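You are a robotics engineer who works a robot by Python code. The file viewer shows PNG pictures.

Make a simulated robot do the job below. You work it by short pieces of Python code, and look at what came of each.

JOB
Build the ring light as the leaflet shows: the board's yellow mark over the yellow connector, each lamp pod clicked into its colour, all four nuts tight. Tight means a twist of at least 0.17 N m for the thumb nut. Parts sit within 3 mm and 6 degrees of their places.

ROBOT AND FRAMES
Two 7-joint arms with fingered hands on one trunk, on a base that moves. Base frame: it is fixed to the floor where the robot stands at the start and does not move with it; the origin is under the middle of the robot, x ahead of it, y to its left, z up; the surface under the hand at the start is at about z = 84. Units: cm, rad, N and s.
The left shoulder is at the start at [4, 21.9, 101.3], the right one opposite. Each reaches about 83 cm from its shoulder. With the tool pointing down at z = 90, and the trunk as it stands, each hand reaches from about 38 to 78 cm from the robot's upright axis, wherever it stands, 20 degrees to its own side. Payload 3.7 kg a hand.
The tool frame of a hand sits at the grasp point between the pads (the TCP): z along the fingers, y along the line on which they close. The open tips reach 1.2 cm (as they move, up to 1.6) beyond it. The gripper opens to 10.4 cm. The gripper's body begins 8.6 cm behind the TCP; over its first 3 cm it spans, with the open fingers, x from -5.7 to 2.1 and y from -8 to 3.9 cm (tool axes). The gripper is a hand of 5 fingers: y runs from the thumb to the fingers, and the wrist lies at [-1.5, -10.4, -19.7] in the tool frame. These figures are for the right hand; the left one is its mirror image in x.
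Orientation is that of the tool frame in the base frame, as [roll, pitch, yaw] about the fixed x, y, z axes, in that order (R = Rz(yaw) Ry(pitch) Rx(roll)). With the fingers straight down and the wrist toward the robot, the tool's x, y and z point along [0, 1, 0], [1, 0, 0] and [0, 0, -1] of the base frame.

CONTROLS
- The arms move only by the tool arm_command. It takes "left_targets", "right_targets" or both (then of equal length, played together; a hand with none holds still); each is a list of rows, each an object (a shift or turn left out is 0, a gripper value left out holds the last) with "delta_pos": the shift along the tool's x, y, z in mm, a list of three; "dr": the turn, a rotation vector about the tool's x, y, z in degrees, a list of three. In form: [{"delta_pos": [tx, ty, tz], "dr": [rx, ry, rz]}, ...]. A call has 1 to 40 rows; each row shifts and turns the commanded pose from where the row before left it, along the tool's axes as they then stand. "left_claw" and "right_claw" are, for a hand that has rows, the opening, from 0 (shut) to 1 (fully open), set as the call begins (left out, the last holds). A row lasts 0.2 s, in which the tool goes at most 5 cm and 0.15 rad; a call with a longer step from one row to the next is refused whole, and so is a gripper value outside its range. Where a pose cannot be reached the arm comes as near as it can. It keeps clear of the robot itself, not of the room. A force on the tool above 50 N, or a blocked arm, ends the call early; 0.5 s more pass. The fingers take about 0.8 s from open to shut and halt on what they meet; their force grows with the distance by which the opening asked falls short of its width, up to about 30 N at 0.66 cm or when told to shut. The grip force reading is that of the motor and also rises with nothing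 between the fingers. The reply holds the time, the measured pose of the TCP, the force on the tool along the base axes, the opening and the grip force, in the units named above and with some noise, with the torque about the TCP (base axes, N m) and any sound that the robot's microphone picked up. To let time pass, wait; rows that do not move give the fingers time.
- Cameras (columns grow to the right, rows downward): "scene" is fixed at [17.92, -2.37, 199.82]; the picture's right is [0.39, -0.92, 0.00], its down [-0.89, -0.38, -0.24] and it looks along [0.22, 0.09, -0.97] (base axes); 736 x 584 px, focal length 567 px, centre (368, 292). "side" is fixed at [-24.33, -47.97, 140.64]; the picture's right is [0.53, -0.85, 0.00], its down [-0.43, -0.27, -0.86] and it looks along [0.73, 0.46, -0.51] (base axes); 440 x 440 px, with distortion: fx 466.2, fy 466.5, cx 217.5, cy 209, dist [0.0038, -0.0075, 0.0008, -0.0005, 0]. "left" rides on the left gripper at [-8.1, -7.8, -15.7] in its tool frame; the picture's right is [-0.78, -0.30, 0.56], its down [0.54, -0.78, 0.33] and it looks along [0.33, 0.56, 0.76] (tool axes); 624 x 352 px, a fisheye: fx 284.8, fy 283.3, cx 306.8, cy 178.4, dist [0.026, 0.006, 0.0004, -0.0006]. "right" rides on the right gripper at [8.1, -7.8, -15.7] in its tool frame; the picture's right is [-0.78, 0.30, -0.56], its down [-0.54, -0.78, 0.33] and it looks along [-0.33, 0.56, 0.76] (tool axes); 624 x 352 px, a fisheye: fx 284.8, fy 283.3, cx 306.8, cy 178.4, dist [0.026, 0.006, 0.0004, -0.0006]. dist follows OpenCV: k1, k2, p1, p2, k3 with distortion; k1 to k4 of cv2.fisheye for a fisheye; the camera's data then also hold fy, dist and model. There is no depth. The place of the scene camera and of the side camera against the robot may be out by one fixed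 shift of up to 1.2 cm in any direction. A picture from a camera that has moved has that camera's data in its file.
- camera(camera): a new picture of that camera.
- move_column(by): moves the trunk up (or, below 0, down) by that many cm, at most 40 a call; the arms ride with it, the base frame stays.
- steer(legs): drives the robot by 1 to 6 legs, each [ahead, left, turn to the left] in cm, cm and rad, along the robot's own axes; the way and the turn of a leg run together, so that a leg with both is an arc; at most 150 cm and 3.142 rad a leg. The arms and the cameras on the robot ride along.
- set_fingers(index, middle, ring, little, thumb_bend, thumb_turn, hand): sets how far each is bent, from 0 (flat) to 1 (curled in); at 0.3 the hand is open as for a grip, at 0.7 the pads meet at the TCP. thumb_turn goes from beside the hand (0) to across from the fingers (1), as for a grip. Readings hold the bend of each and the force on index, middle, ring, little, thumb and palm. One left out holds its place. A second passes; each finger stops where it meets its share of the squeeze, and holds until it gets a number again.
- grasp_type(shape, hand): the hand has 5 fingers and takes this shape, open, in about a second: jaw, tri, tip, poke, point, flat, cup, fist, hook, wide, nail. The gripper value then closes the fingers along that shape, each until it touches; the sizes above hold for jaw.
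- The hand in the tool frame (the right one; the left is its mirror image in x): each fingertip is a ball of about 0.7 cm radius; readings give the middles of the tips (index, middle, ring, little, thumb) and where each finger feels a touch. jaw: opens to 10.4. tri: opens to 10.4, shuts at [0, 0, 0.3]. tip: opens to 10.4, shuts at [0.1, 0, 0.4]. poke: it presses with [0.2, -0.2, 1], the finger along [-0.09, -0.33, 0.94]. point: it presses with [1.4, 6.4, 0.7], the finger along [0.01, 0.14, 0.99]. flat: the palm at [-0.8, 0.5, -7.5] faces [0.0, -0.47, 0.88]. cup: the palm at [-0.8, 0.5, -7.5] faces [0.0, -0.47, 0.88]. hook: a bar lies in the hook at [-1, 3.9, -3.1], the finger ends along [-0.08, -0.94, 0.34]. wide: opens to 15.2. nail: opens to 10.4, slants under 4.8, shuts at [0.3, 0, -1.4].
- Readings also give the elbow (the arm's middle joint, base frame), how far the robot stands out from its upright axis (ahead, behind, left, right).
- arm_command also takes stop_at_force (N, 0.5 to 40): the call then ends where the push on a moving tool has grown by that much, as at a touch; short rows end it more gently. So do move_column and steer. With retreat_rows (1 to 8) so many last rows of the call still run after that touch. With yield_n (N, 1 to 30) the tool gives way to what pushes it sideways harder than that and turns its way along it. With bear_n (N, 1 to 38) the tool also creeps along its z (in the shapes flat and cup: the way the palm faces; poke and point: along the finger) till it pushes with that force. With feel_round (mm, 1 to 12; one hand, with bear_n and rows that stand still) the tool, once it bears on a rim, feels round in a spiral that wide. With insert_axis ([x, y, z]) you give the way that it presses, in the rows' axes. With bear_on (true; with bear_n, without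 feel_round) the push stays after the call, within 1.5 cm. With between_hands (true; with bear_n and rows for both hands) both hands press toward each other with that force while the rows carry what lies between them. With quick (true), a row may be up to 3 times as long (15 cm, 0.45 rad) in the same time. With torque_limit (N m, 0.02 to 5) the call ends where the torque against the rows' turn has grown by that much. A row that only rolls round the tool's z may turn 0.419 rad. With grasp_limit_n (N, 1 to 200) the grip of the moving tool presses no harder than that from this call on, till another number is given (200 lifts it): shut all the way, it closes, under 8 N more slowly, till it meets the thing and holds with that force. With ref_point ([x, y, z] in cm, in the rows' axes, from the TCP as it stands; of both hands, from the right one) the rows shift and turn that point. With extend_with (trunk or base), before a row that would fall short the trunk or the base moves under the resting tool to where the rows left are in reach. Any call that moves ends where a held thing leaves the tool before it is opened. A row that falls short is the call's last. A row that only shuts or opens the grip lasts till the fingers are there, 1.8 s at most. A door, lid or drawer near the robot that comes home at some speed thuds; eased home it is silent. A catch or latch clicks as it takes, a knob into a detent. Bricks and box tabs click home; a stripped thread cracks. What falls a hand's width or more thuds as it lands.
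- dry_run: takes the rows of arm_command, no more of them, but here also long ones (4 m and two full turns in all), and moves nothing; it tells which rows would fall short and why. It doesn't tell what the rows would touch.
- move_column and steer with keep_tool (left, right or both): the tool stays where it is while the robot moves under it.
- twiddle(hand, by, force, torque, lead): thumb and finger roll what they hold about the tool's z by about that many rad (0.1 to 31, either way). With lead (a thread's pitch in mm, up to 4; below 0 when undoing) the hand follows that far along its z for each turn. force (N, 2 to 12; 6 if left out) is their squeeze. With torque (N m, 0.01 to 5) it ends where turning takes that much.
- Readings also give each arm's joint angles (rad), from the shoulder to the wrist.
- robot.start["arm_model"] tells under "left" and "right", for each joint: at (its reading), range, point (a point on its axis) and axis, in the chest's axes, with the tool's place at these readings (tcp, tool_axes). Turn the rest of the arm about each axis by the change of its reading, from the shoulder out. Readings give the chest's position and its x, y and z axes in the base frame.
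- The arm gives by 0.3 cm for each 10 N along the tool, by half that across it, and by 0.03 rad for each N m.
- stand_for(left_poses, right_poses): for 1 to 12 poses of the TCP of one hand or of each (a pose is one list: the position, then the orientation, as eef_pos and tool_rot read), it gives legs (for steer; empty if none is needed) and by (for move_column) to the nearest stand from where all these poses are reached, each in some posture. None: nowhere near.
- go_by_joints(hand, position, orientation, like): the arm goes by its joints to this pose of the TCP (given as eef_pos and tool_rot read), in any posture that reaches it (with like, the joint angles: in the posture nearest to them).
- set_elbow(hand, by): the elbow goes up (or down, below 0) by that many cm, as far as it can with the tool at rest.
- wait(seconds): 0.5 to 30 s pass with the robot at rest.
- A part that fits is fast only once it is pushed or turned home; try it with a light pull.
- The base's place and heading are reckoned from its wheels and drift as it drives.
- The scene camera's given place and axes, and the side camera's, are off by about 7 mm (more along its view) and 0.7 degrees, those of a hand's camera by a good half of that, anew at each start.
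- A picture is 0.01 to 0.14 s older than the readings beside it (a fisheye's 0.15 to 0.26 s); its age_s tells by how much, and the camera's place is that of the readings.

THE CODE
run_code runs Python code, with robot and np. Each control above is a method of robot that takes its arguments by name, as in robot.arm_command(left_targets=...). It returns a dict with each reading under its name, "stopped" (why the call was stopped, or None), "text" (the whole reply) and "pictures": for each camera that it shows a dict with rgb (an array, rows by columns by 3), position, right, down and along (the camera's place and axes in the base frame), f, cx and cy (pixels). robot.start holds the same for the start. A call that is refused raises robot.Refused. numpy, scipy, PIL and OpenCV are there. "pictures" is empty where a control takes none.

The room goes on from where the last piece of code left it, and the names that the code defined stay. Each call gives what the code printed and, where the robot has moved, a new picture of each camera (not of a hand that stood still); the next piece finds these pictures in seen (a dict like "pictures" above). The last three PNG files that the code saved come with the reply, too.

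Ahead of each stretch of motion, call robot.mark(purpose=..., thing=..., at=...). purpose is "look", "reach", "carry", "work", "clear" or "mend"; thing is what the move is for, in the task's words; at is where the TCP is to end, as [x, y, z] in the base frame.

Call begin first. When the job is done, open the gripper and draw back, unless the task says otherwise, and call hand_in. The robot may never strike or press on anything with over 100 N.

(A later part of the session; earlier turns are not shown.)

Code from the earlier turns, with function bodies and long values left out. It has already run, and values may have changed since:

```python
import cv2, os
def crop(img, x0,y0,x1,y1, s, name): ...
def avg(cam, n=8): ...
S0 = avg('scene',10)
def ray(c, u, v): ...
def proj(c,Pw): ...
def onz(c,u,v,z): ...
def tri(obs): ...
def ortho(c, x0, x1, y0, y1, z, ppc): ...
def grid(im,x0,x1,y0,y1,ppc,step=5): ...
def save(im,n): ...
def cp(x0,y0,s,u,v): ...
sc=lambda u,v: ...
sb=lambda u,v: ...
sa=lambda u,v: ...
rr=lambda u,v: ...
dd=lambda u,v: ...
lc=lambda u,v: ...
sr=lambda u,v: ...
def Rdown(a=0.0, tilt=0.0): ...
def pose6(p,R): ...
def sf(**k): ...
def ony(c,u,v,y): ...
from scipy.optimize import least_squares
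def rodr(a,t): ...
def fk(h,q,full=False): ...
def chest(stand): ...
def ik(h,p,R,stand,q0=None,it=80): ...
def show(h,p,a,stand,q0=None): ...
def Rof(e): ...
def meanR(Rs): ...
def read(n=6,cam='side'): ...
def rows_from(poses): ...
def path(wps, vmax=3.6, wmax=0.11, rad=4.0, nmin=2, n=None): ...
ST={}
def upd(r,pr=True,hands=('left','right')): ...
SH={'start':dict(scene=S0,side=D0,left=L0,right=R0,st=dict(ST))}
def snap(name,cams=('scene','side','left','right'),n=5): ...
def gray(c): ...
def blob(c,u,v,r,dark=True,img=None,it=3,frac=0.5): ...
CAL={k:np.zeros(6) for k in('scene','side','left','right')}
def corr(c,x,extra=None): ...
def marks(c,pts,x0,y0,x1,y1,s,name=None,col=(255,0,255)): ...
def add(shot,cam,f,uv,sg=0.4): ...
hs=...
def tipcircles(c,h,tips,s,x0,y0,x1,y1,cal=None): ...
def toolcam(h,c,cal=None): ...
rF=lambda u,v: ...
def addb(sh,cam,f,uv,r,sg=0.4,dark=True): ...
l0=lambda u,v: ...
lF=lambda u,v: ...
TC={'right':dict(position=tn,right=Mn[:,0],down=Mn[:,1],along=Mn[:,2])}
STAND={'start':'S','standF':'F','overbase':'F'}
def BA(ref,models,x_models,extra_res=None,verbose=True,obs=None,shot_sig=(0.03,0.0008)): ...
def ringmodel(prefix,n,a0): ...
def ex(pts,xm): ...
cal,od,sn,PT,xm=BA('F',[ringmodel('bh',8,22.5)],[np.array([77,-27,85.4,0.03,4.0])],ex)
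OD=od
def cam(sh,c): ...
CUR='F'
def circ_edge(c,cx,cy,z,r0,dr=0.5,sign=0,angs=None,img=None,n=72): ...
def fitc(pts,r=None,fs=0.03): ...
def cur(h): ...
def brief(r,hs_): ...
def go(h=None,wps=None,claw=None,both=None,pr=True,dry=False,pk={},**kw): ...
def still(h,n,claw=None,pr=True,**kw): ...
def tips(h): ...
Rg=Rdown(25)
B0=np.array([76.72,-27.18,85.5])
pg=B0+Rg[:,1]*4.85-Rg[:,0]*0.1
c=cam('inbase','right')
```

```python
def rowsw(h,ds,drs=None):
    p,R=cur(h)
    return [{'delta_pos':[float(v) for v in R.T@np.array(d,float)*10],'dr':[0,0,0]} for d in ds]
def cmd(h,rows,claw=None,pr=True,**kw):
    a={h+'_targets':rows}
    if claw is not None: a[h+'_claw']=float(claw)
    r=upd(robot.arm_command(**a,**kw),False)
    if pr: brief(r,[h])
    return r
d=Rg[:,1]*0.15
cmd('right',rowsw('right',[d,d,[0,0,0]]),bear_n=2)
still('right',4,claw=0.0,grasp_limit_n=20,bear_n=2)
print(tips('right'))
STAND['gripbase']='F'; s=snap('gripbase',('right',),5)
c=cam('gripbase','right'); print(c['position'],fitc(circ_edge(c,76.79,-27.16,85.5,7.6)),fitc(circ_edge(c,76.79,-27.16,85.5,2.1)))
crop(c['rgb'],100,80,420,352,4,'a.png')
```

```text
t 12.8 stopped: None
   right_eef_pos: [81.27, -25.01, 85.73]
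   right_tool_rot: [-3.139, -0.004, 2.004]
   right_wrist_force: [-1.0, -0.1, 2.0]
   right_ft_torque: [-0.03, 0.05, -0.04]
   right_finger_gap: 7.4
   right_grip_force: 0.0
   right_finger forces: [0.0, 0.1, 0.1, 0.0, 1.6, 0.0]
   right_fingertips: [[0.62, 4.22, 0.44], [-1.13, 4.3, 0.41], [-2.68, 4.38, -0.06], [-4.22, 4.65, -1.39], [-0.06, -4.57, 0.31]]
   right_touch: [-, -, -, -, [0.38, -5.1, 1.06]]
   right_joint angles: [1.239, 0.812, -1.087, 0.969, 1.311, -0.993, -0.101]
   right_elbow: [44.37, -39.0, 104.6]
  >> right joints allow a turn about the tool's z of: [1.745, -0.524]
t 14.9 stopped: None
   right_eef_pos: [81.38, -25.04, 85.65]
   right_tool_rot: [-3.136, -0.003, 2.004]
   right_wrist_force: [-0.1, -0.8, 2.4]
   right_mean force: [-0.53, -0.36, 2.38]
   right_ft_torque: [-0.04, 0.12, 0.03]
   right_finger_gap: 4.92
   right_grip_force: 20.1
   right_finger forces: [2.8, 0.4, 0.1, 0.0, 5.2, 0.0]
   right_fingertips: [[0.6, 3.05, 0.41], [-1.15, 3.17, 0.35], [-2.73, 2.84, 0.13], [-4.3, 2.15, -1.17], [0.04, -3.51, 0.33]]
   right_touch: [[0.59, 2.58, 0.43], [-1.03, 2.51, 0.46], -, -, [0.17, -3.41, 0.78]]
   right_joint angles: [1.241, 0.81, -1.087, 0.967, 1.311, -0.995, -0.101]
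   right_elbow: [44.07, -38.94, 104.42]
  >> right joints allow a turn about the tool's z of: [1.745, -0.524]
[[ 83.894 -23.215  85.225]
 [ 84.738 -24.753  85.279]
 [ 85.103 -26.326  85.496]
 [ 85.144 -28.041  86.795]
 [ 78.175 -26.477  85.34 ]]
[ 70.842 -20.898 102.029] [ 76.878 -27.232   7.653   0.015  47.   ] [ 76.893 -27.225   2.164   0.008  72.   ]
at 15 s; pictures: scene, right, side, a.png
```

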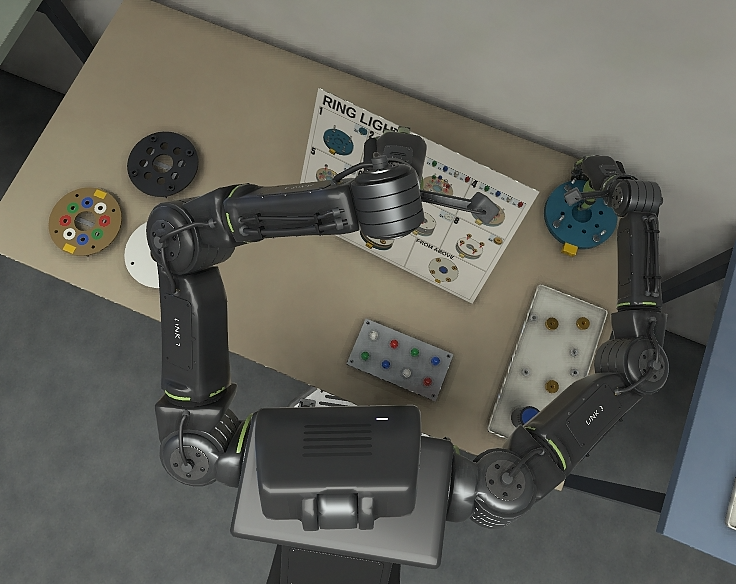

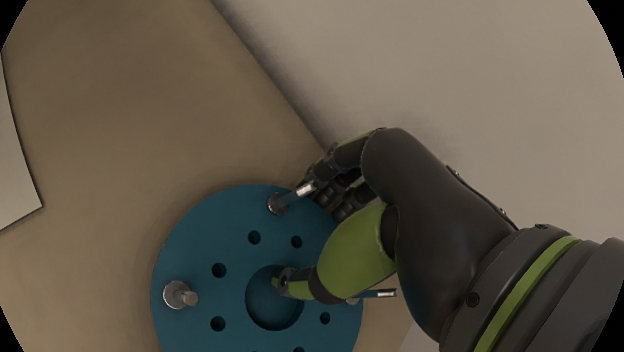

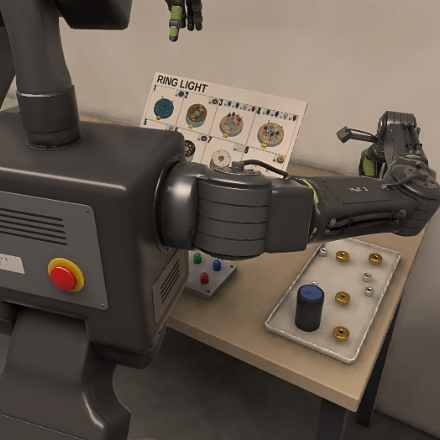

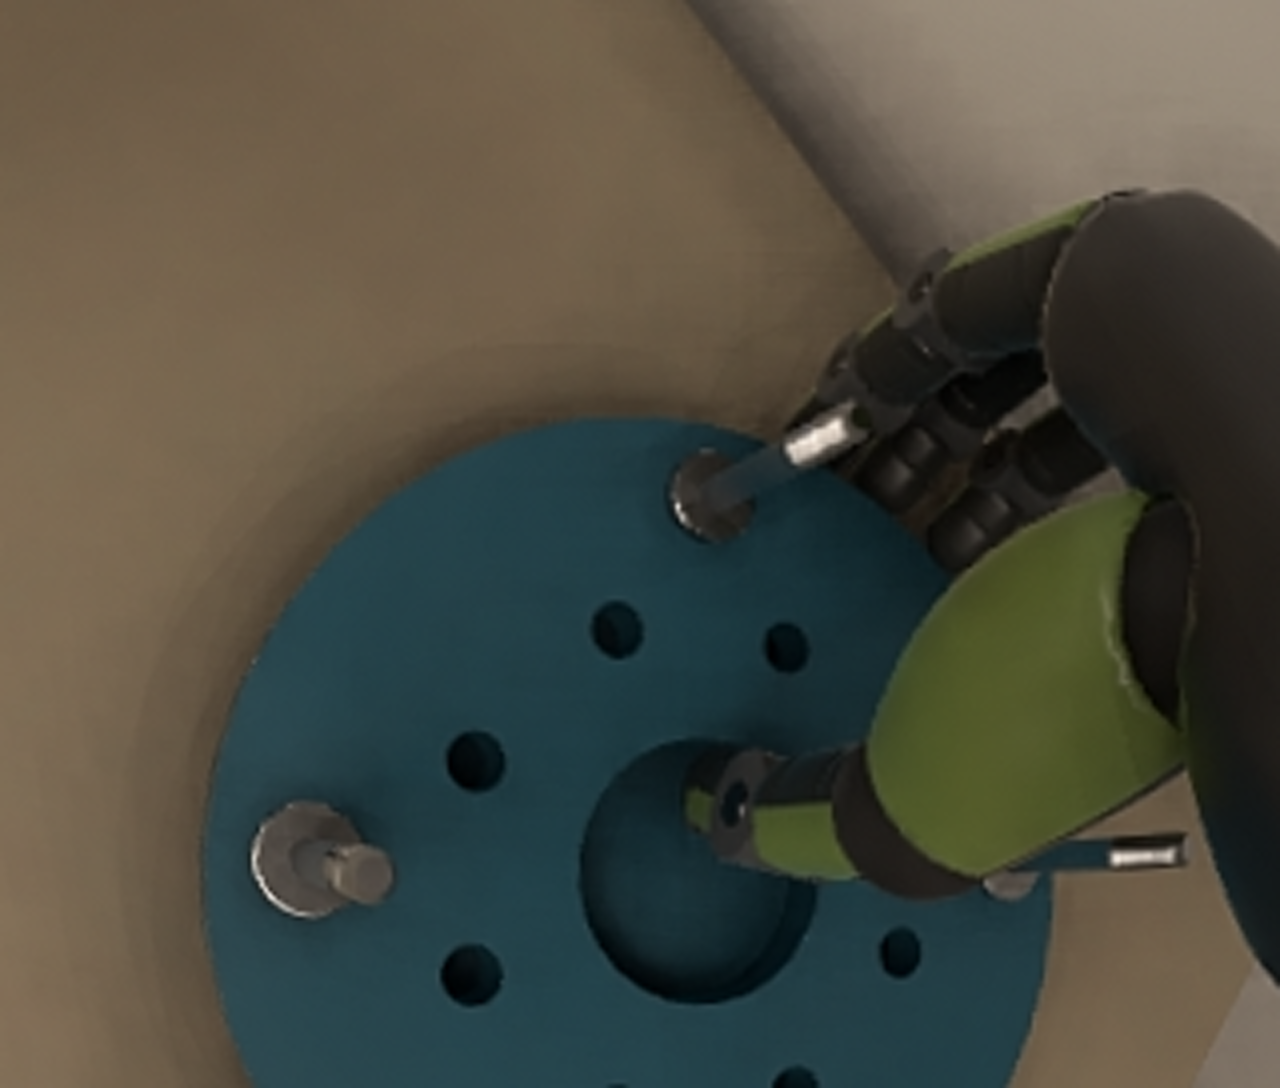

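```python
still('right',4,claw=0.0,grasp_limit_n=200)
print(ST['right_bend'])
```

```text
t 15.9 stopped: None
   right_eef_pos: [81.37, -25.06, 85.64]
   right_tool_rot: [-3.138, -0.003, 2.006]
   right_wrist_force: [-1.1, -0.9, 1.4]
   right_mean force: [-1.18, -0.34, 2.05]
   right_ft_torque: [-0.03, 0.08, 0.08]
   right_finger_gap: 4.06
   right_grip_force: 30.1
   right_finger forces: [16.4, 8.3, 3.7, 0.0, 30.7, 0.0]
   right_fingertips: [[0.65, 3.05, 0.41], [-1.06, 2.99, 0.38], [-2.85, 2.6, -0.02], [-4.35, 2.44, -1.18], [-0.05, -3.29, 0.39]]
   right_touch: [[0.51, 2.65, 0.46], [-0.96, 2.42, 0.45], [-2.57, 2.09, 0.13], -, [0.08, -2.89, 0.34]]
   right_joint angles: [1.239, 0.812, -1.086, 0.969, 1.312, -0.995, -0.105]
   right_elbow: [44.04, -38.99, 104.38]
  >> right joints allow a turn about the tool's z of: [1.745, -0.524]
[0.52, 0.53, 0.56, 0.58, 0.55, 1.0]
at 16 s; pictures: scene, right, side
```

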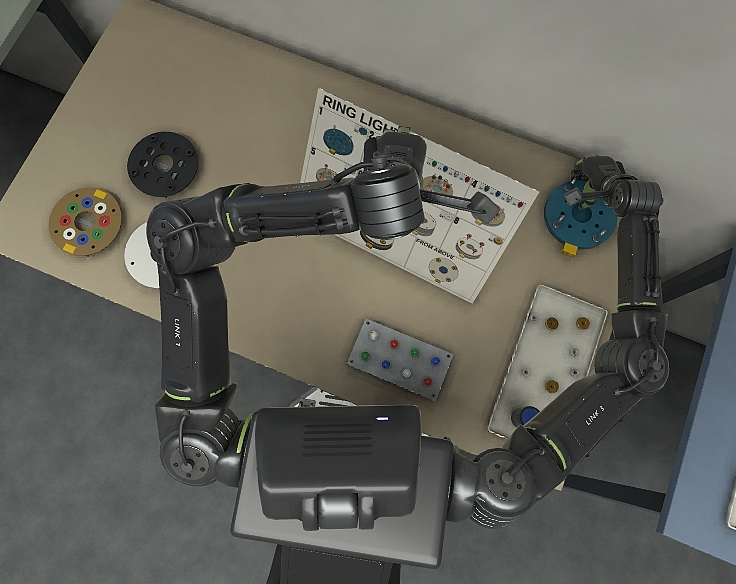

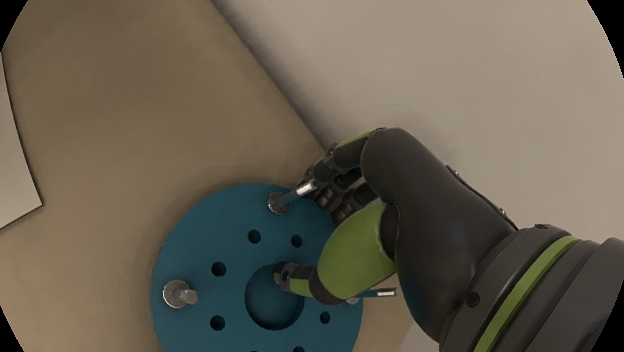

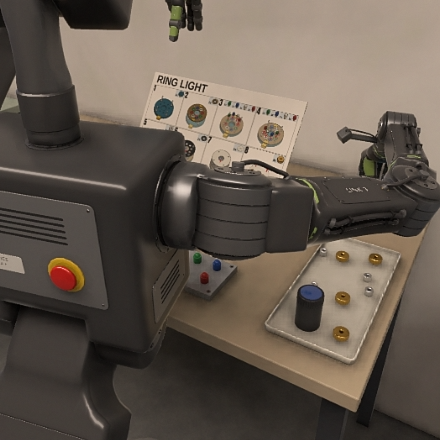

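```python
robot.mark(purpose='carry',thing='base',at=[81,-25,88])
cmd('right',rowsw('right',[[0,0,.15],[0,0,.25],[0,0,.35],[0,0,.45],[0,0,.5],[0,0,.5],[0,0,.3],[0,0,0],[0,0,0]]),stop_at_force=12)
STAND['liftbase']='F'; s=snap('liftbase',('right','side'),5)
crop(s['right']['rgb'],100,80,420,352,4,'a.png')
```

```text
t 17.7 stopped: stopped in row 7 (right hand): the held thing left the tool; the commanded pose is now the measured one
   right_eef_pos: [81.3, -25.13, 87.2]
   right_tool_rot: [-3.141, -0.003, 2.004]
   right_wrist_force: [0.2, 0.7, -0.6]
   right_ft_torque: [0.02, -0.01, 0.01]
   right_finger_gap: 0.81
   right_grip_force: 0.0
   right_finger forces: [0.0, 0.1, 0.0, 0.1, 0.0, 0.0]
   right_fingertips: [[0.6, 1.3, 0.47], [-1.12, 1.28, 0.41], [-2.67, 1.67, -0.04], [-4.34, 1.16, -1.18], [-0.01, -1.13, 0.29]]
   right_joint angles: [1.262, 0.819, -1.077, 0.986, 1.304, -1.025, -0.089]
   right_elbow: [44.2, -39.0, 104.98]
  >> right joints allow a turn about the tool's z of: [1.745, -0.524]
  >> stopped in row 7 (right hand): the held thing left the tool; the commanded pose is now the measured one
at 18 s; pictures: scene, right, side, a.png
```

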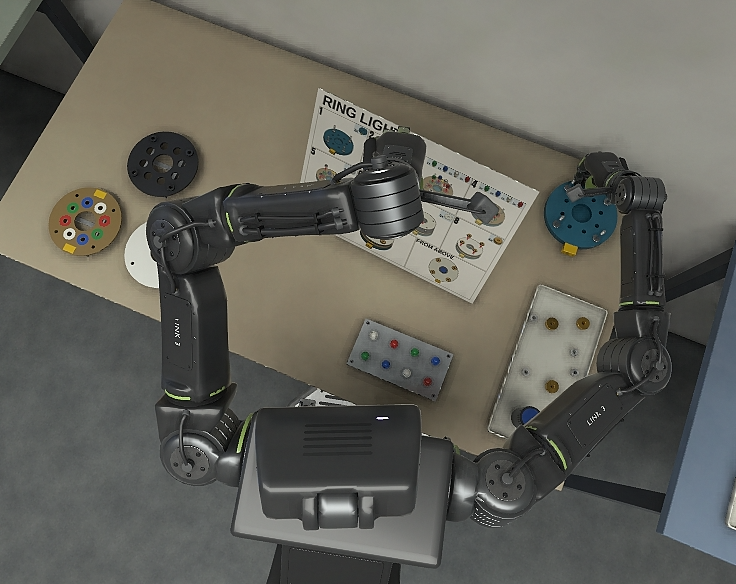

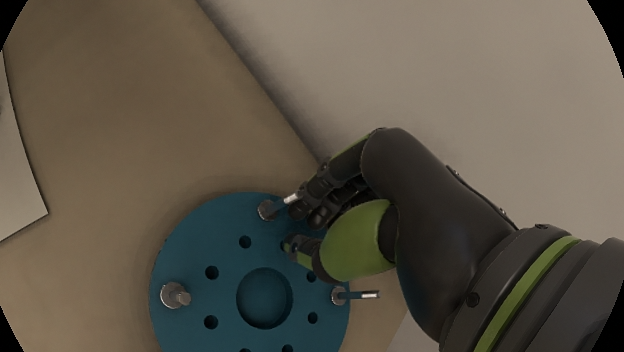

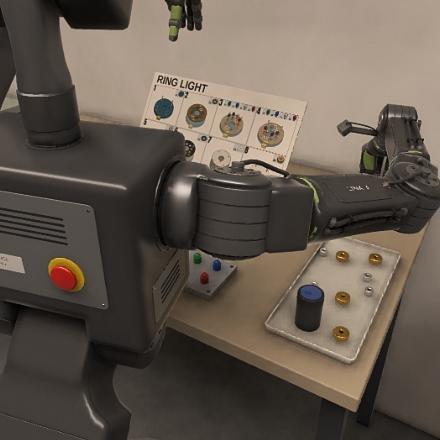

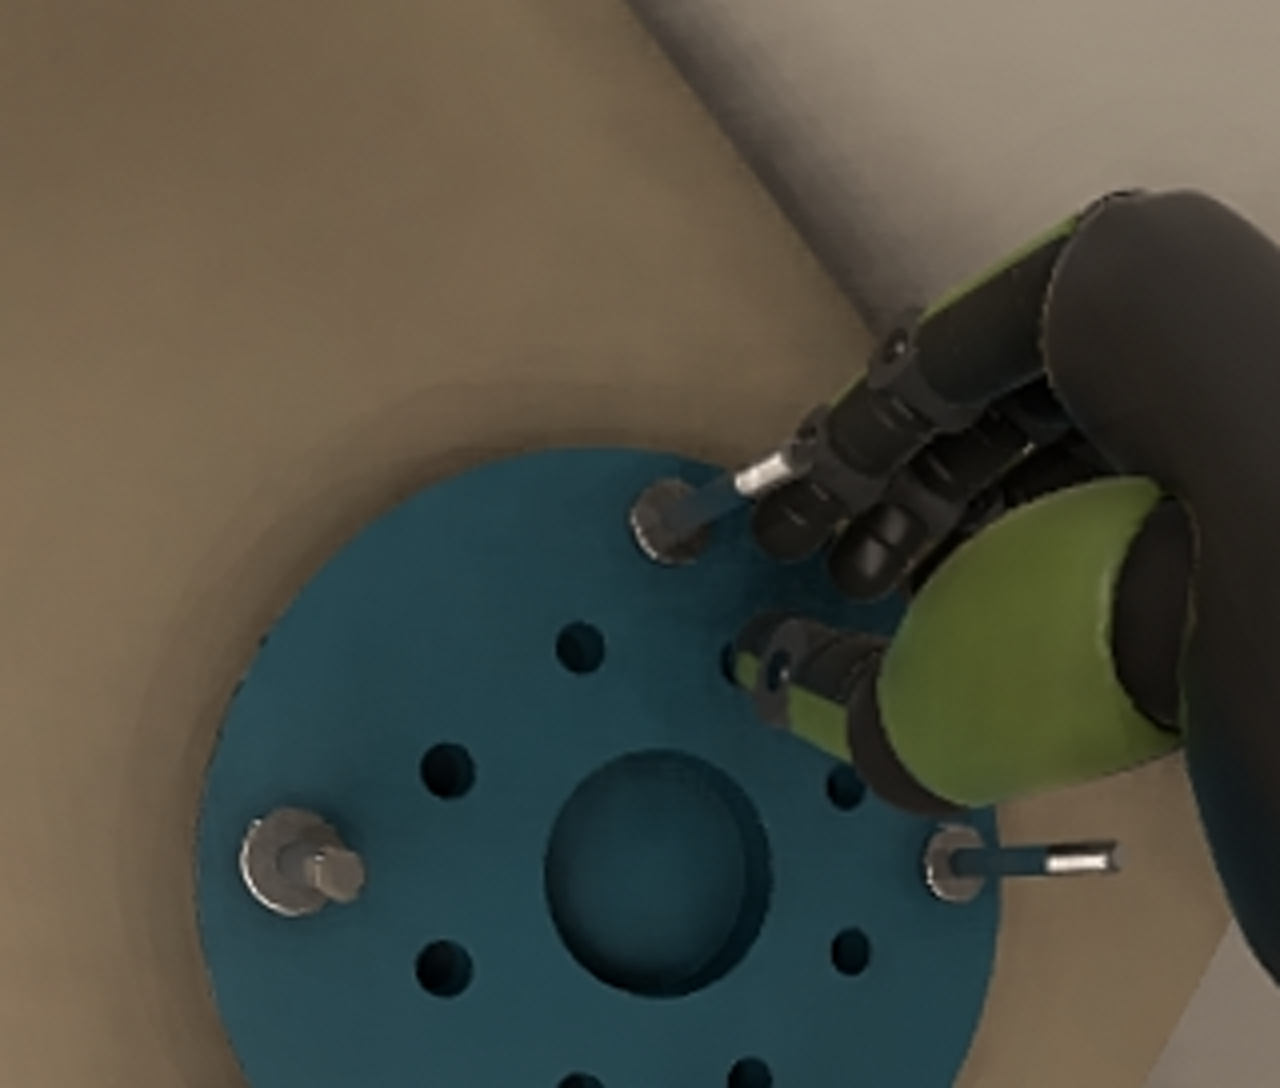

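```python
s=snap('liftbase',('right','side','scene'),10)
c=cam('liftbase','right'); print(c['position'],fitc(circ_edge(c,76.79,-27.16,85.5,7.6)),fitc(circ_edge(c,76.79,-27.16,85.5,2.1)))
for k,uv in enumerate(hs[('start','scene')]):
    a=blob(S0,*uv,3.0); b=blob(s['scene'],*uv,3.0); print(k,np.round(np.array(b)-a,2))
A=cv2.resize(S0['rgb'][170:265,535:630],None,fx=7,fy=7,interpolation=cv2.INTER_CUBIC); B=cv2.resize(s['scene']['rgb'][170:265,535:630],None,fx=7,fy=7,interpolation=cv2.INTER_CUBIC)
save(np.hstack([A,B]),'a.png')
for sh in('overbase','nearbase','inbase','gripbase','liftbase'):
    c=cam(sh,'right'); pts=[]
    for k in range(8):
        u=proj(c,PT['bh%d'%k]); b=blob(c,*u,10)
        if b is not None and k in(1,2,3): pts.append(onz(c,*b,85.5)[:2])
    print(sh,np.round(np.array(pts).ravel(),2))
```

```text
[ 70.741 -20.919 103.569] [ 76.758 -27.267   7.657   0.02   48.   ] [ 76.772 -27.261   2.166   0.005  72.   ]
0 [0.84 1.06]
1 [-0.21  0.03]
2 [-0.19  0.13]
3 [-0.17  0.14]
4 [-0.12  0.1 ]
5 [-0.05  0.02]
6 [-0.03  0.05]
7 [-0.13  0.11]
overbase [ 78.23 -23.34  75.08 -23.45  72.93 -25.74]
nearbase [ 78.14 -23.3   74.96 -23.42  72.79 -25.74]
inbase [ 78.26 -23.39  75.1  -23.51  72.94 -25.81]
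gripbase [ 78.33 -23.36  75.17 -23.47  73.01 -25.78]
liftbase [ 78.2  -23.38  75.04 -23.51  72.88 -25.83]
at 18 s; pictures: a.png
```

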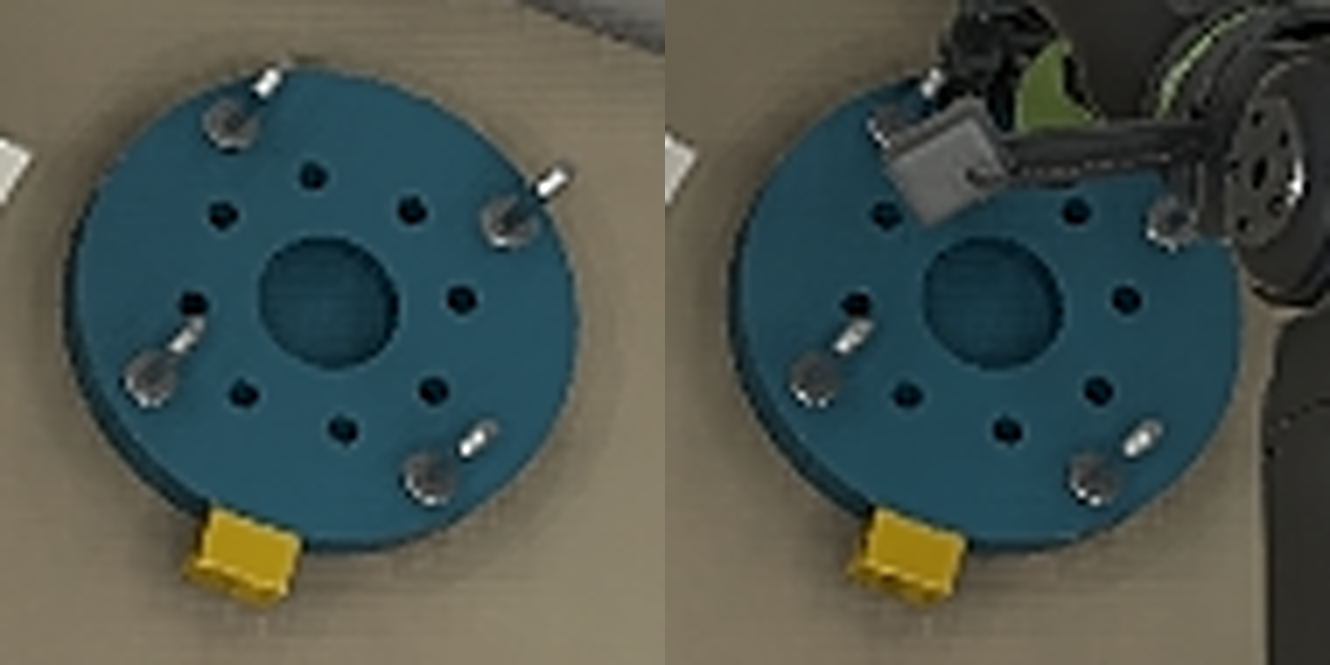

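```python
def shift(a,b,x0,y0,x1,y1):
    A=gray(a)[y0:y1,x0:x1].astype(np.float32); B=gray(b)[y0:y1,x0:x1].astype(np.float32)
    W=np.eye(2,3,dtype=np.float32)
    try: cc,W=cv2.findTransformECC(A,B,W,cv2.MOTION_TRANSLATION,(3,100,1e-6),None,1)
    except Exception as e: return None
    return np.round(W[:,2],3)
for sh in ('standF','overbase','nearbase','liftbase'):
    b=SH[sh]['scene']
    print(sh,'connector',shift(S0,b,556,238,585,260),'near holes',shift(S0,b,558,218,592,238),'nuts',shift(S0,b,540,312,595,335),'rack',shift(S0,b,400,345,452,402),'board',shift(S0,b,55,190,118,252))
```

```text
standF connector [ 0.037 -0.01 ] near holes [-0.003  0.012] nuts [-0.019  0.019] rack None board [-0.016 -0.004]
overbase connector [ 0.008 -0.046] near holes [-0.056  0.003] nuts [0.011 0.056] rack None board [-0.016 -0.004]
nearbase connector [ 0.005 -0.058] near holes [-0.05   0.005] nuts [0.008 0.069] rack None board [-0.016 -0.005]
liftbase connector [-0.152  0.083] near holes [-0.117  0.146] nuts [0.025 0.093] rack None board [-0.016 -0.005]
at 18 s; pictures: none, as the robot has not moved
```

```python
d=(SH['liftbase']['scene']['f32']-SH['nearbase']['scene']['f32'])[200:265,530:630]
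d2=(SH['nearbase']['scene']['f32']-S0['f32'])[200:265,530:630]
save(np.vstack([cv2.resize(np.clip(128+x*5,0,255).astype(np.uint8),None,fx=8,fy=8,interpolation=cv2.INTER_NEAREST) for x in (d,d2)]),'a.png')
def line_edge(c,p0,p1,z,w=0.4,n=25):
    g=gray(c); p0=np.array(p0,float);p1=np.array(p1,float); t=(p1-p0)/np.linalg.norm(p1-p0); nn=np.array([-t[1],t[0]]); out=[]
    from scipy.ndimage import gaussian_filter1d as gf
    ss=np.linspace(-w,w,41)
    for u in np.linspace(0,1,n):
        Q=p0+(p1-p0)*u+ss[:,None]*nn; uv=proj(c,np.c_[Q,np.full(41,z)]).astype(np.float32)
        pr=cv2.remap(g,uv[None,:,0],uv[None,:,1],cv2.INTER_CUBIC)[0]; dd_=np.abs(gf(pr,2,order=1)); k=np.argmax(dd_)
        if 1<k<39: out.append(np.interp(k+0.5*(dd_[k-1]-dd_[k+1])/(dd_[k-1]-2*dd_[k]+dd_[k+1]),np.arange(41),ss))
    return np.median(out),np.std(out)
for sh in('overbase','nearbase','inbase','gripbase','liftbase'):
    c=cam(sh,'right')
    for it in range(3):
        f=fitc(circ_edge(c,76.79,-27.2,85.5,7.6)); g=fitc(circ_edge(c,76.79,-27.2,85.5,2.15))
        pos=c['position'].copy(); pos[2]=85.5+(pos[2]-85.5)*7.6/f[2]; pos[:2]-=(g[:2]-[76.79,-27.2]); c['position']=pos
    print(sh,'foot back edge',np.round(line_edge(c,[68.6,-14.0],[68.85,-11.0],84.25,0.6),3),'foot side',np.round(line_edge(c,[68.2,-14.6],[66.5,-14.5],84.25,0.6),3),'table edge',np.round(line_edge(c,[89.4,-12],[89.4,-20],84.1,0.6),3))
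```

```text
overbase foot back edge [-0.047  0.01 ] foot side [-0.303  0.01 ] table edge [-0.036  0.029]
nearbase foot back edge [-0.041  0.009] foot side [-0.292  0.009] table edge [-0.171  0.031]
inbase foot back edge [-0.026  0.008] foot side [-0.313  0.009] table edge [-0.145  0.044]
gripbase foot back edge [-0.08   0.007] foot side [-0.28  0.01] table edge [-0.192  0.035]
liftbase foot back edge [-0.061  0.008] foot side [-0.269  0.009] table edge [-0.188  0.035]
at 18 s; pictures: a.png
```

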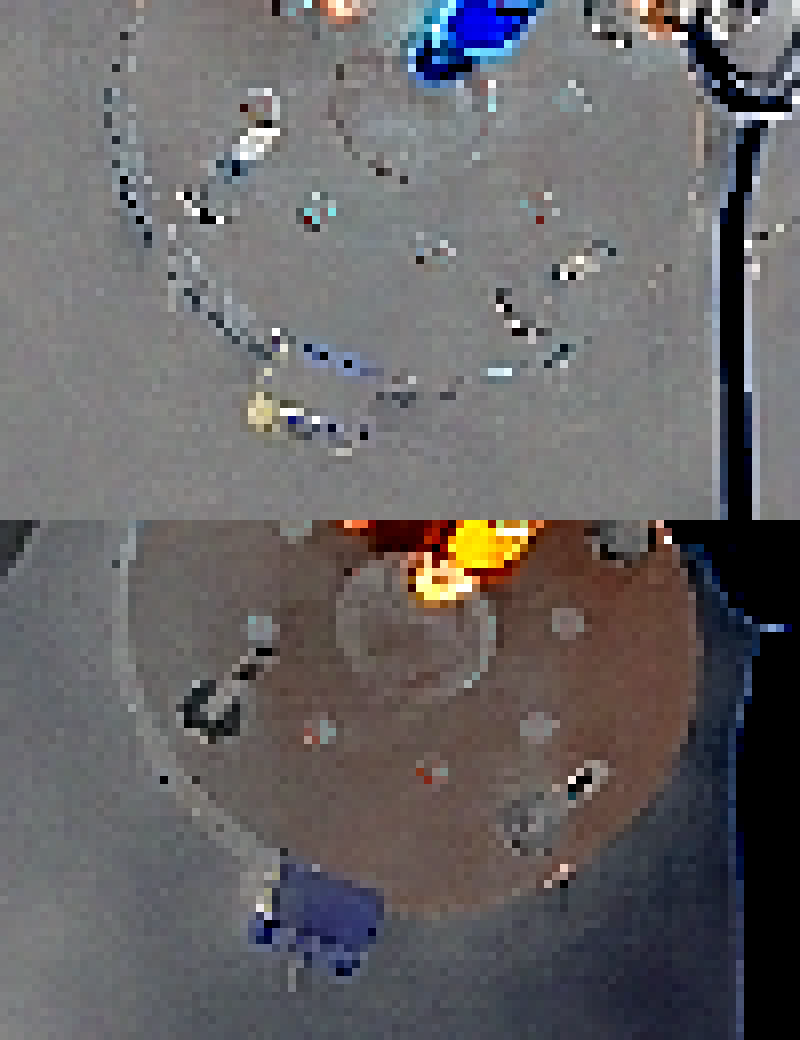

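```python
B0=np.array([76.78,-27.22,85.5]); Rg=Rdown(47+2.6)
robot.mark(purpose='mend',thing='base',at=[76.8,-27.2,88.6])
p,R=cur('right')
go('right',[(p+[0,0,3.5],R),([B0[0],B0[1],92.3],Rg)],claw=0.75,pk=dict(vmax=2.2,rad=2))
r=upd(robot.grasp_type(shape='wide',hand='right'),False); brief(r,['right'])
STAND['wide']='F'; s=snap('wide',('right','side','scene'),5)
crop(s['right']['rgb'],100,60,420,352,4,'a.png'); crop(s['side']['rgb'],330,80,440,230,8,'b.png')
```

```text
t 19.9 stopped: None
   right_eef_pos: [76.9, -27.15, 92.31]
   right_tool_rot: [-3.14, -0.001, 2.434]
   right_wrist_force: [-1.1, 0.1, 0.1]
   right_ft_torque: [-0.02, 0.0, -0.02]
   right_finger_gap: 7.7
   right_grip_force: 0.0
   right_finger forces: [0.0, 0.0, 0.0, 0.1, 0.0, 0.0]
   right_fingertips: [[0.54, 4.59, 0.34], [-1.07, 4.59, 0.38], [-2.65, 4.7, -0.04], [-4.21, 4.69, -1.27], [0.02, -4.64, 0.32]]
   right_joint angles: [1.286, 0.913, -0.955, 1.018, 1.574, -1.264, -0.613]
   right_elbow: [42.71, -41.51, 106.22]
  >> right joints allow a turn about the tool's z of: [2.618, -0.524]
t 20.8 stopped: None
   right_eef_pos: [76.86, -27.11, 92.34]
   right_tool_rot: [-3.14, -0.001, 2.434]
   right_wrist_force: [0.6, -0.6, -0.7]
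   right_ft_torque: [0.01, 0.01, -0.02]
   right_finger_gap: 15.01
   right_grip_force: 0.0
   right_finger forces: [0.1, 0.0, 0.0, 0.0, 0.0, 0.0]
   right_fingertips: [[0.63, 8.27, -1.39], [-1.11, 8.2, -1.12], [-2.63, 7.98, -1.44], [-4.58, 7.34, -3.38], [-0.01, -8.33, -1.33]]
   right_joint angles: [1.286, 0.913, -0.956, 1.021, 1.574, -1.264, -0.609]
   right_elbow: [42.71, -41.51, 106.22]
at 21 s; pictures: scene, right, side, a.png, b.png
```

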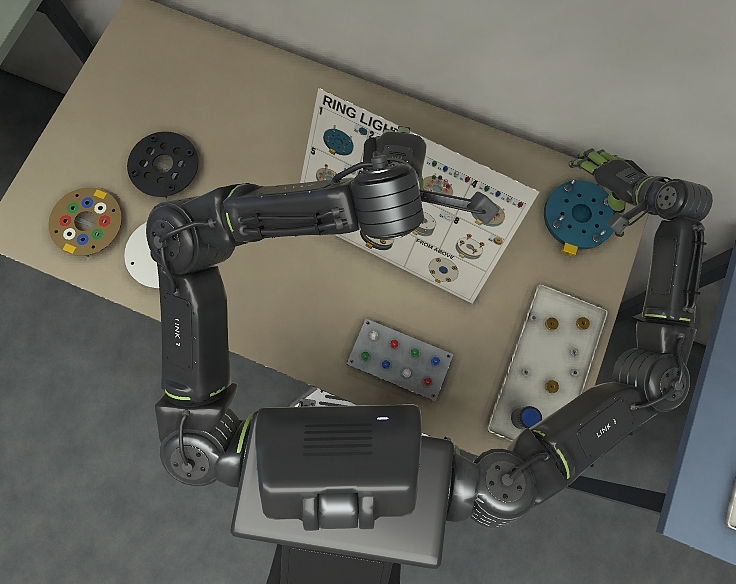

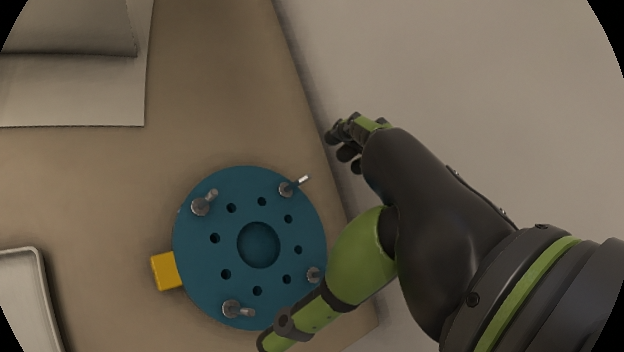

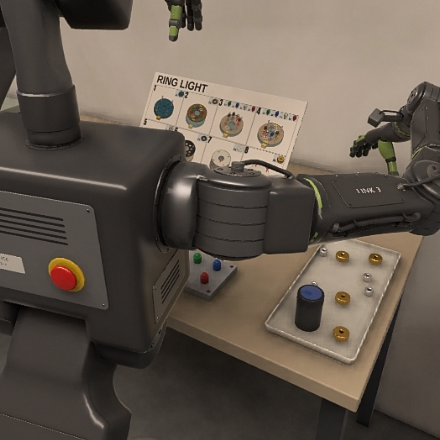

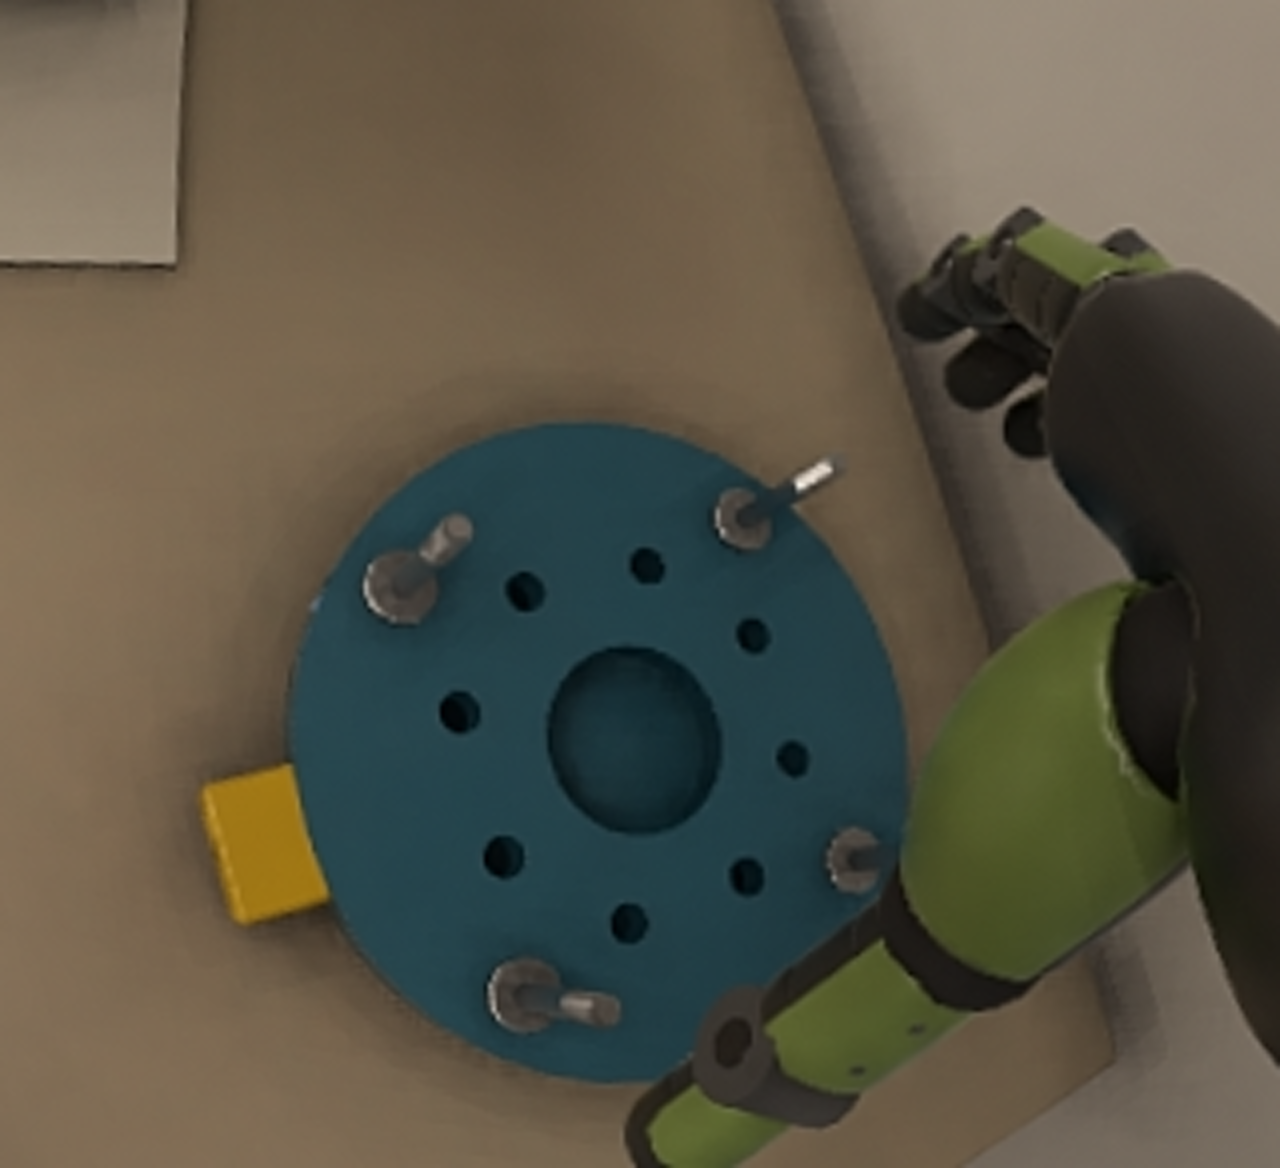

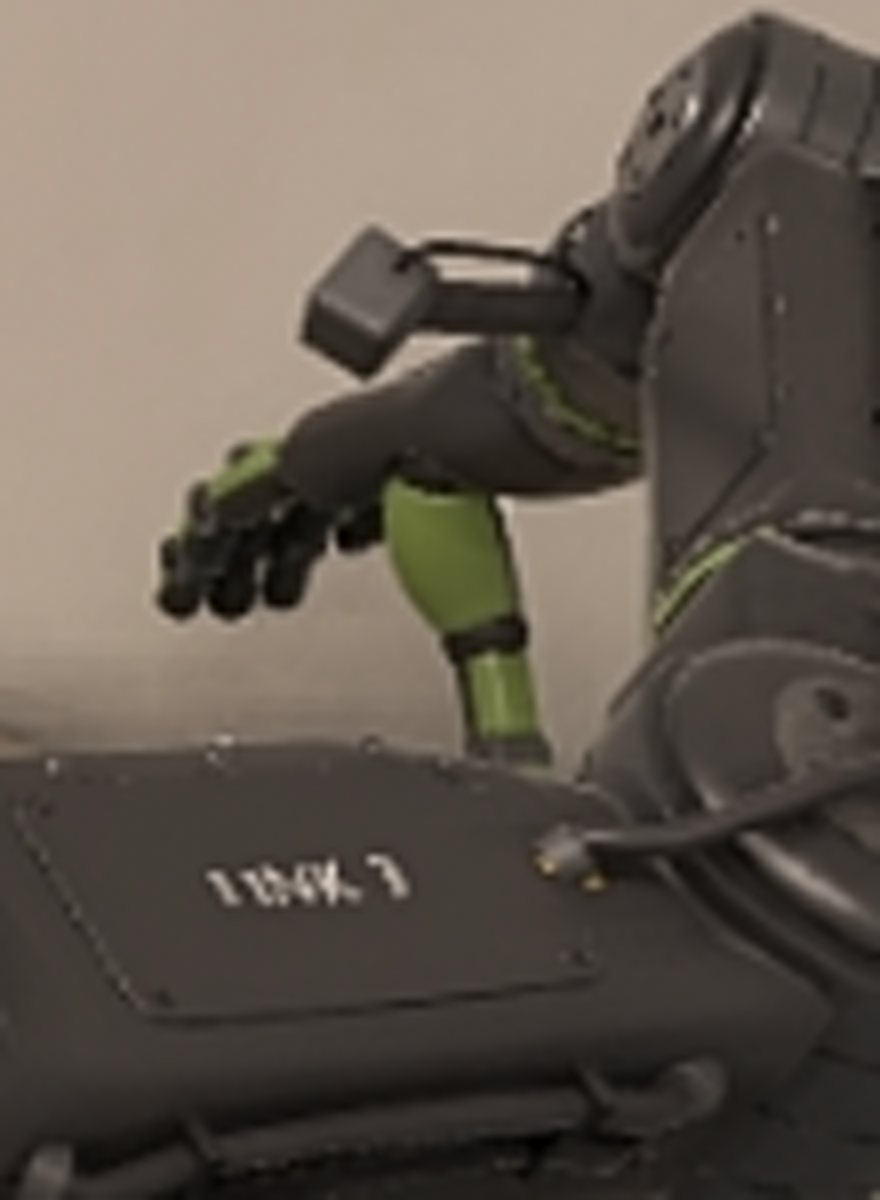

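```python
print(ST['right_bend'])
def toolpose_of(c,h):
    # tool pose that goes with a (nominal) camera record
    M=np.stack([c['right'],c['down'],c['along']],1); U,_,Vt=np.linalg.svd(M); M=U@Vt
    Mt=np.stack([TC[h]['right'],TC[h]['down'],TC[h]['along']],1); R=M@Mt.T
    return c['position']-R@TC[h]['position'],R
def base_now(sh,h,g0,ztop=85.5,Rb=7.6):
    c=cam(sh,h); z=ztop; g=np.array(g0[:2],float)
    for it in range(3):
        f=fitc(circ_edge(c,*g,z,Rb,0.6)); z=c['position'][2]-(c['position'][2]-z)*Rb/f[2]
        gg=fitc(circ_edge(c,*f[:2],z,2.15,0.6)); g=gg[:2]
    return np.r_[g,z],f,gg
b,f,g=base_now('wide','right',B0); print(b,f,g)
Rg=Rdown(22)
robot.mark(purpose='mend',thing='base',at=[76.8,-27.2,83.6])
go('right',[([B0[0],B0[1],89.0],Rg),([B0[0],B0[1],85.6],Rg)],pk=dict(vmax=1.5,wmax=0.12,rad=1),stop_at_force=4)
print(tips('right'))
STAND['wide2']='F'; s=snap('wide2',('right',),5)
b,f,g=base_now('wide2','right',B0); p,R=toolpose_of(s['right'],'right'); print(b,f,g,'tool',p,'base in tool',R.T@(b-p))
crop(s['right']['rgb'],100,60,420,352,4,'a.png')
```

```text
[0.14, 0.17, 0.16, 0.05, 0.0, 1.0]
[ 76.705 -27.204  85.509] [ 76.691 -27.206   7.6     0.017  72.   ] [ 76.705 -27.204   2.15    0.008  72.   ]
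t 24.1 stopped: None
   right_eef_pos: [76.76, -27.09, 85.78]
   right_tool_rot: [-3.141, 0.002, 1.957]
   right_wrist_force: [-1.1, -0.1, 0.5]
   right_ft_torque: [0.02, 0.0, -0.01]
   right_finger_gap: 15.14
   right_grip_force: 0.2
   right_finger forces: [0.1, 0.0, 0.0, 0.0, 0.0, 0.0]
   right_fingertips: [[0.63, 8.32, -1.4], [-1.07, 8.31, -1.44], [-2.83, 8.47, -1.74], [-4.47, 7.59, -3.46], [0.1, -8.31, -1.45]]
   right_joint angles: [1.15, 0.998, -1.072, 1.285, 1.248, -0.993, 0.108]
   right_elbow: [40.26, -43.86, 104.44]
  >> right joints allow a turn about the tool's z of: [2.094, -0.873]
[[ 84.23  -23.37   87.174]
 [ 84.861 -24.948  87.217]
 [ 85.672 -26.518  87.521]
 [ 85.474 -28.365  89.244]
 [ 69.024 -30.125  87.235]]
[ 76.711 -27.144  85.568] [ 76.701 -27.138   7.6     0.024  70.   ] [ 76.711 -27.144   2.151   0.007  72.   ] tool [ 76.783 -27.106  85.696] base in tool [-0.008 -0.082  0.129]
at 24 s; pictures: scene, right, side, a.png
```

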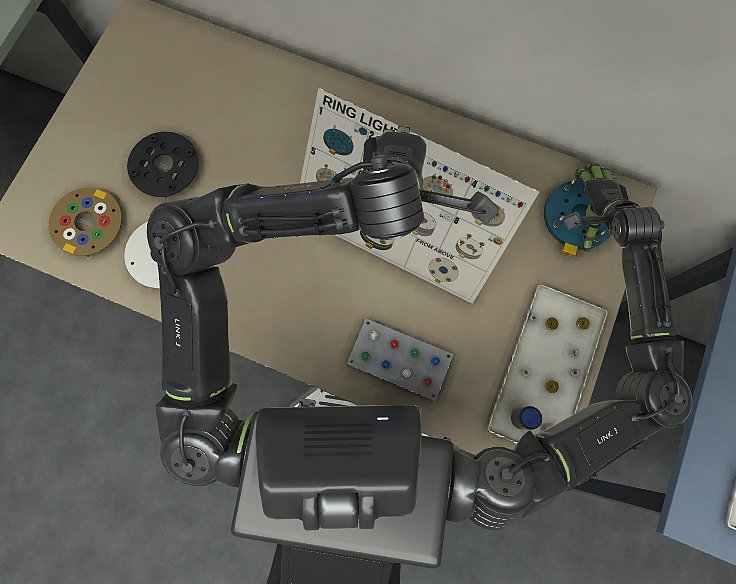

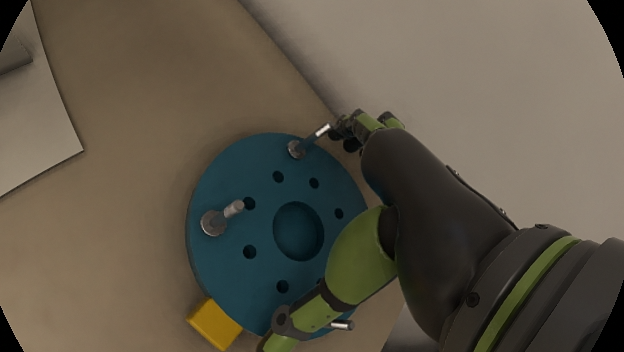

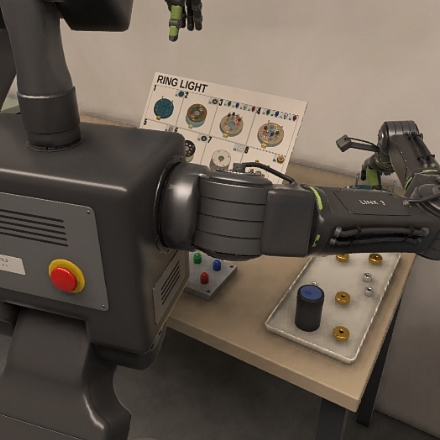

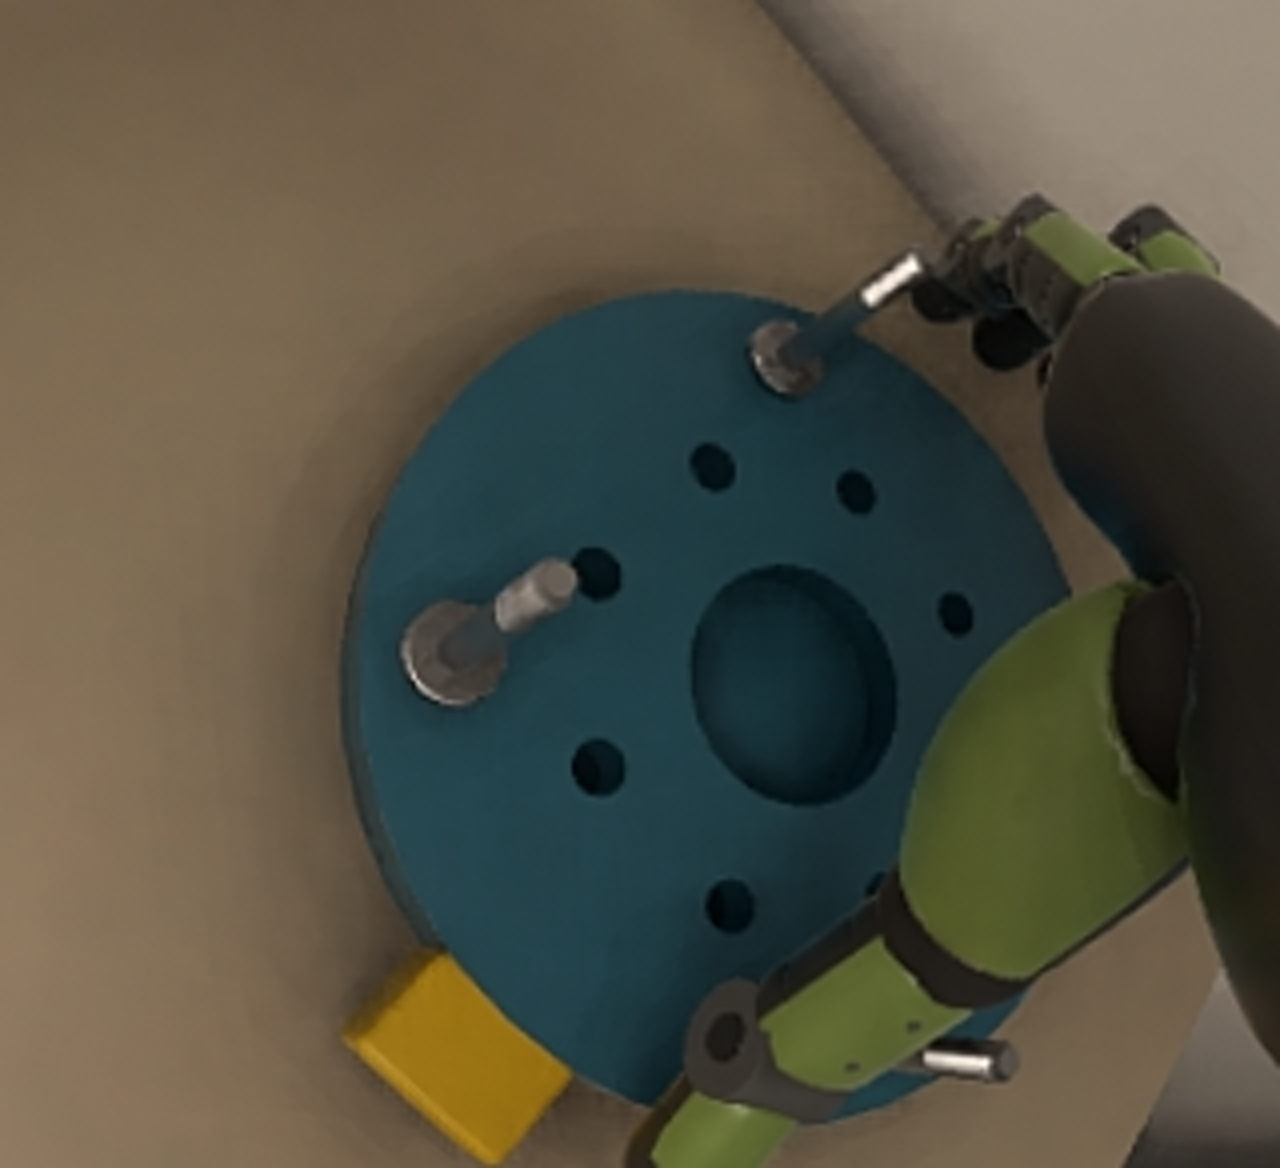

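```python
p,R=cur('right'); d=R[:,1]*-0.08
cmd('right',rowsw('right',[d+[0,0,-.3]]+[[0,0,-.35]]*2+[[0,0,-.25]]*7),stop_at_force=5)
print(tips('right'))
STAND['wide3']='F'; s=snap('wide3',('right',),5)
b,f,g=base_now('wide3','right',B0); p,R=toolpose_of(s['right'],'right'); print(b,f,g,'tool',p,'base in tool',R.T@(b-p))
crop(s['right']['rgb'],100,60,420,352,4,'a.png')
```

```text
t 26.2 stopped: stopped in row 8 (right hand): the force on the tool changed by as much as was asked; the commanded pose now lies on the row's line, as far along as the tool got
   right_eef_pos: [76.73, -27.23, 84.25]
   right_tool_rot: [-3.136, 0.002, 1.958]
   right_wrist_force: [-0.7, -0.4, 2.0]
   right_ft_torque: [-0.08, 0.15, 0.01]
   right_finger_gap: 15.19
   right_grip_force: 0.0
   right_finger forces: [0.5, 0.1, 0.0, 0.1, 2.2, 0.0]
   right_fingertips: [[0.61, 8.25, -1.53], [-1.07, 8.31, -1.44], [-2.83, 8.47, -1.74], [-4.47, 7.59, -3.46], [-0.05, -8.44, -1.58]]
   right_touch: [[0.59, 7.59, -1.44], -, -, -, [-0.01, -7.49, -1.42]]
   right_joint angles: [1.121, 0.995, -1.073, 1.276, 1.243, -0.967, 0.105]
   right_elbow: [40.57, -44.07, 104.0]
  >> right joints allow a turn about the tool's z of: [2.094, -0.873]
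  >> stopped in row 8 (right hand): the force on the tool changed by as much as was asked; the commanded pose now lies on the row's line, as far along as the tool got
[[ 84.146 -23.544  85.733]
 [ 84.835 -25.077  85.646]
 [ 85.649 -26.645  85.948]
 [ 85.461 -28.489  87.676]
 [ 68.941 -30.457  85.877]]
[ 76.771 -27.193  85.604] [ 76.766 -27.195   7.6     0.065  68.   ] [ 76.771 -27.193   2.148   0.009  72.   ] tool [ 76.68  -27.201  84.146] base in tool [-0.03   0.078 -1.459]
at 26 s; pictures: scene, right, side, a.png
```

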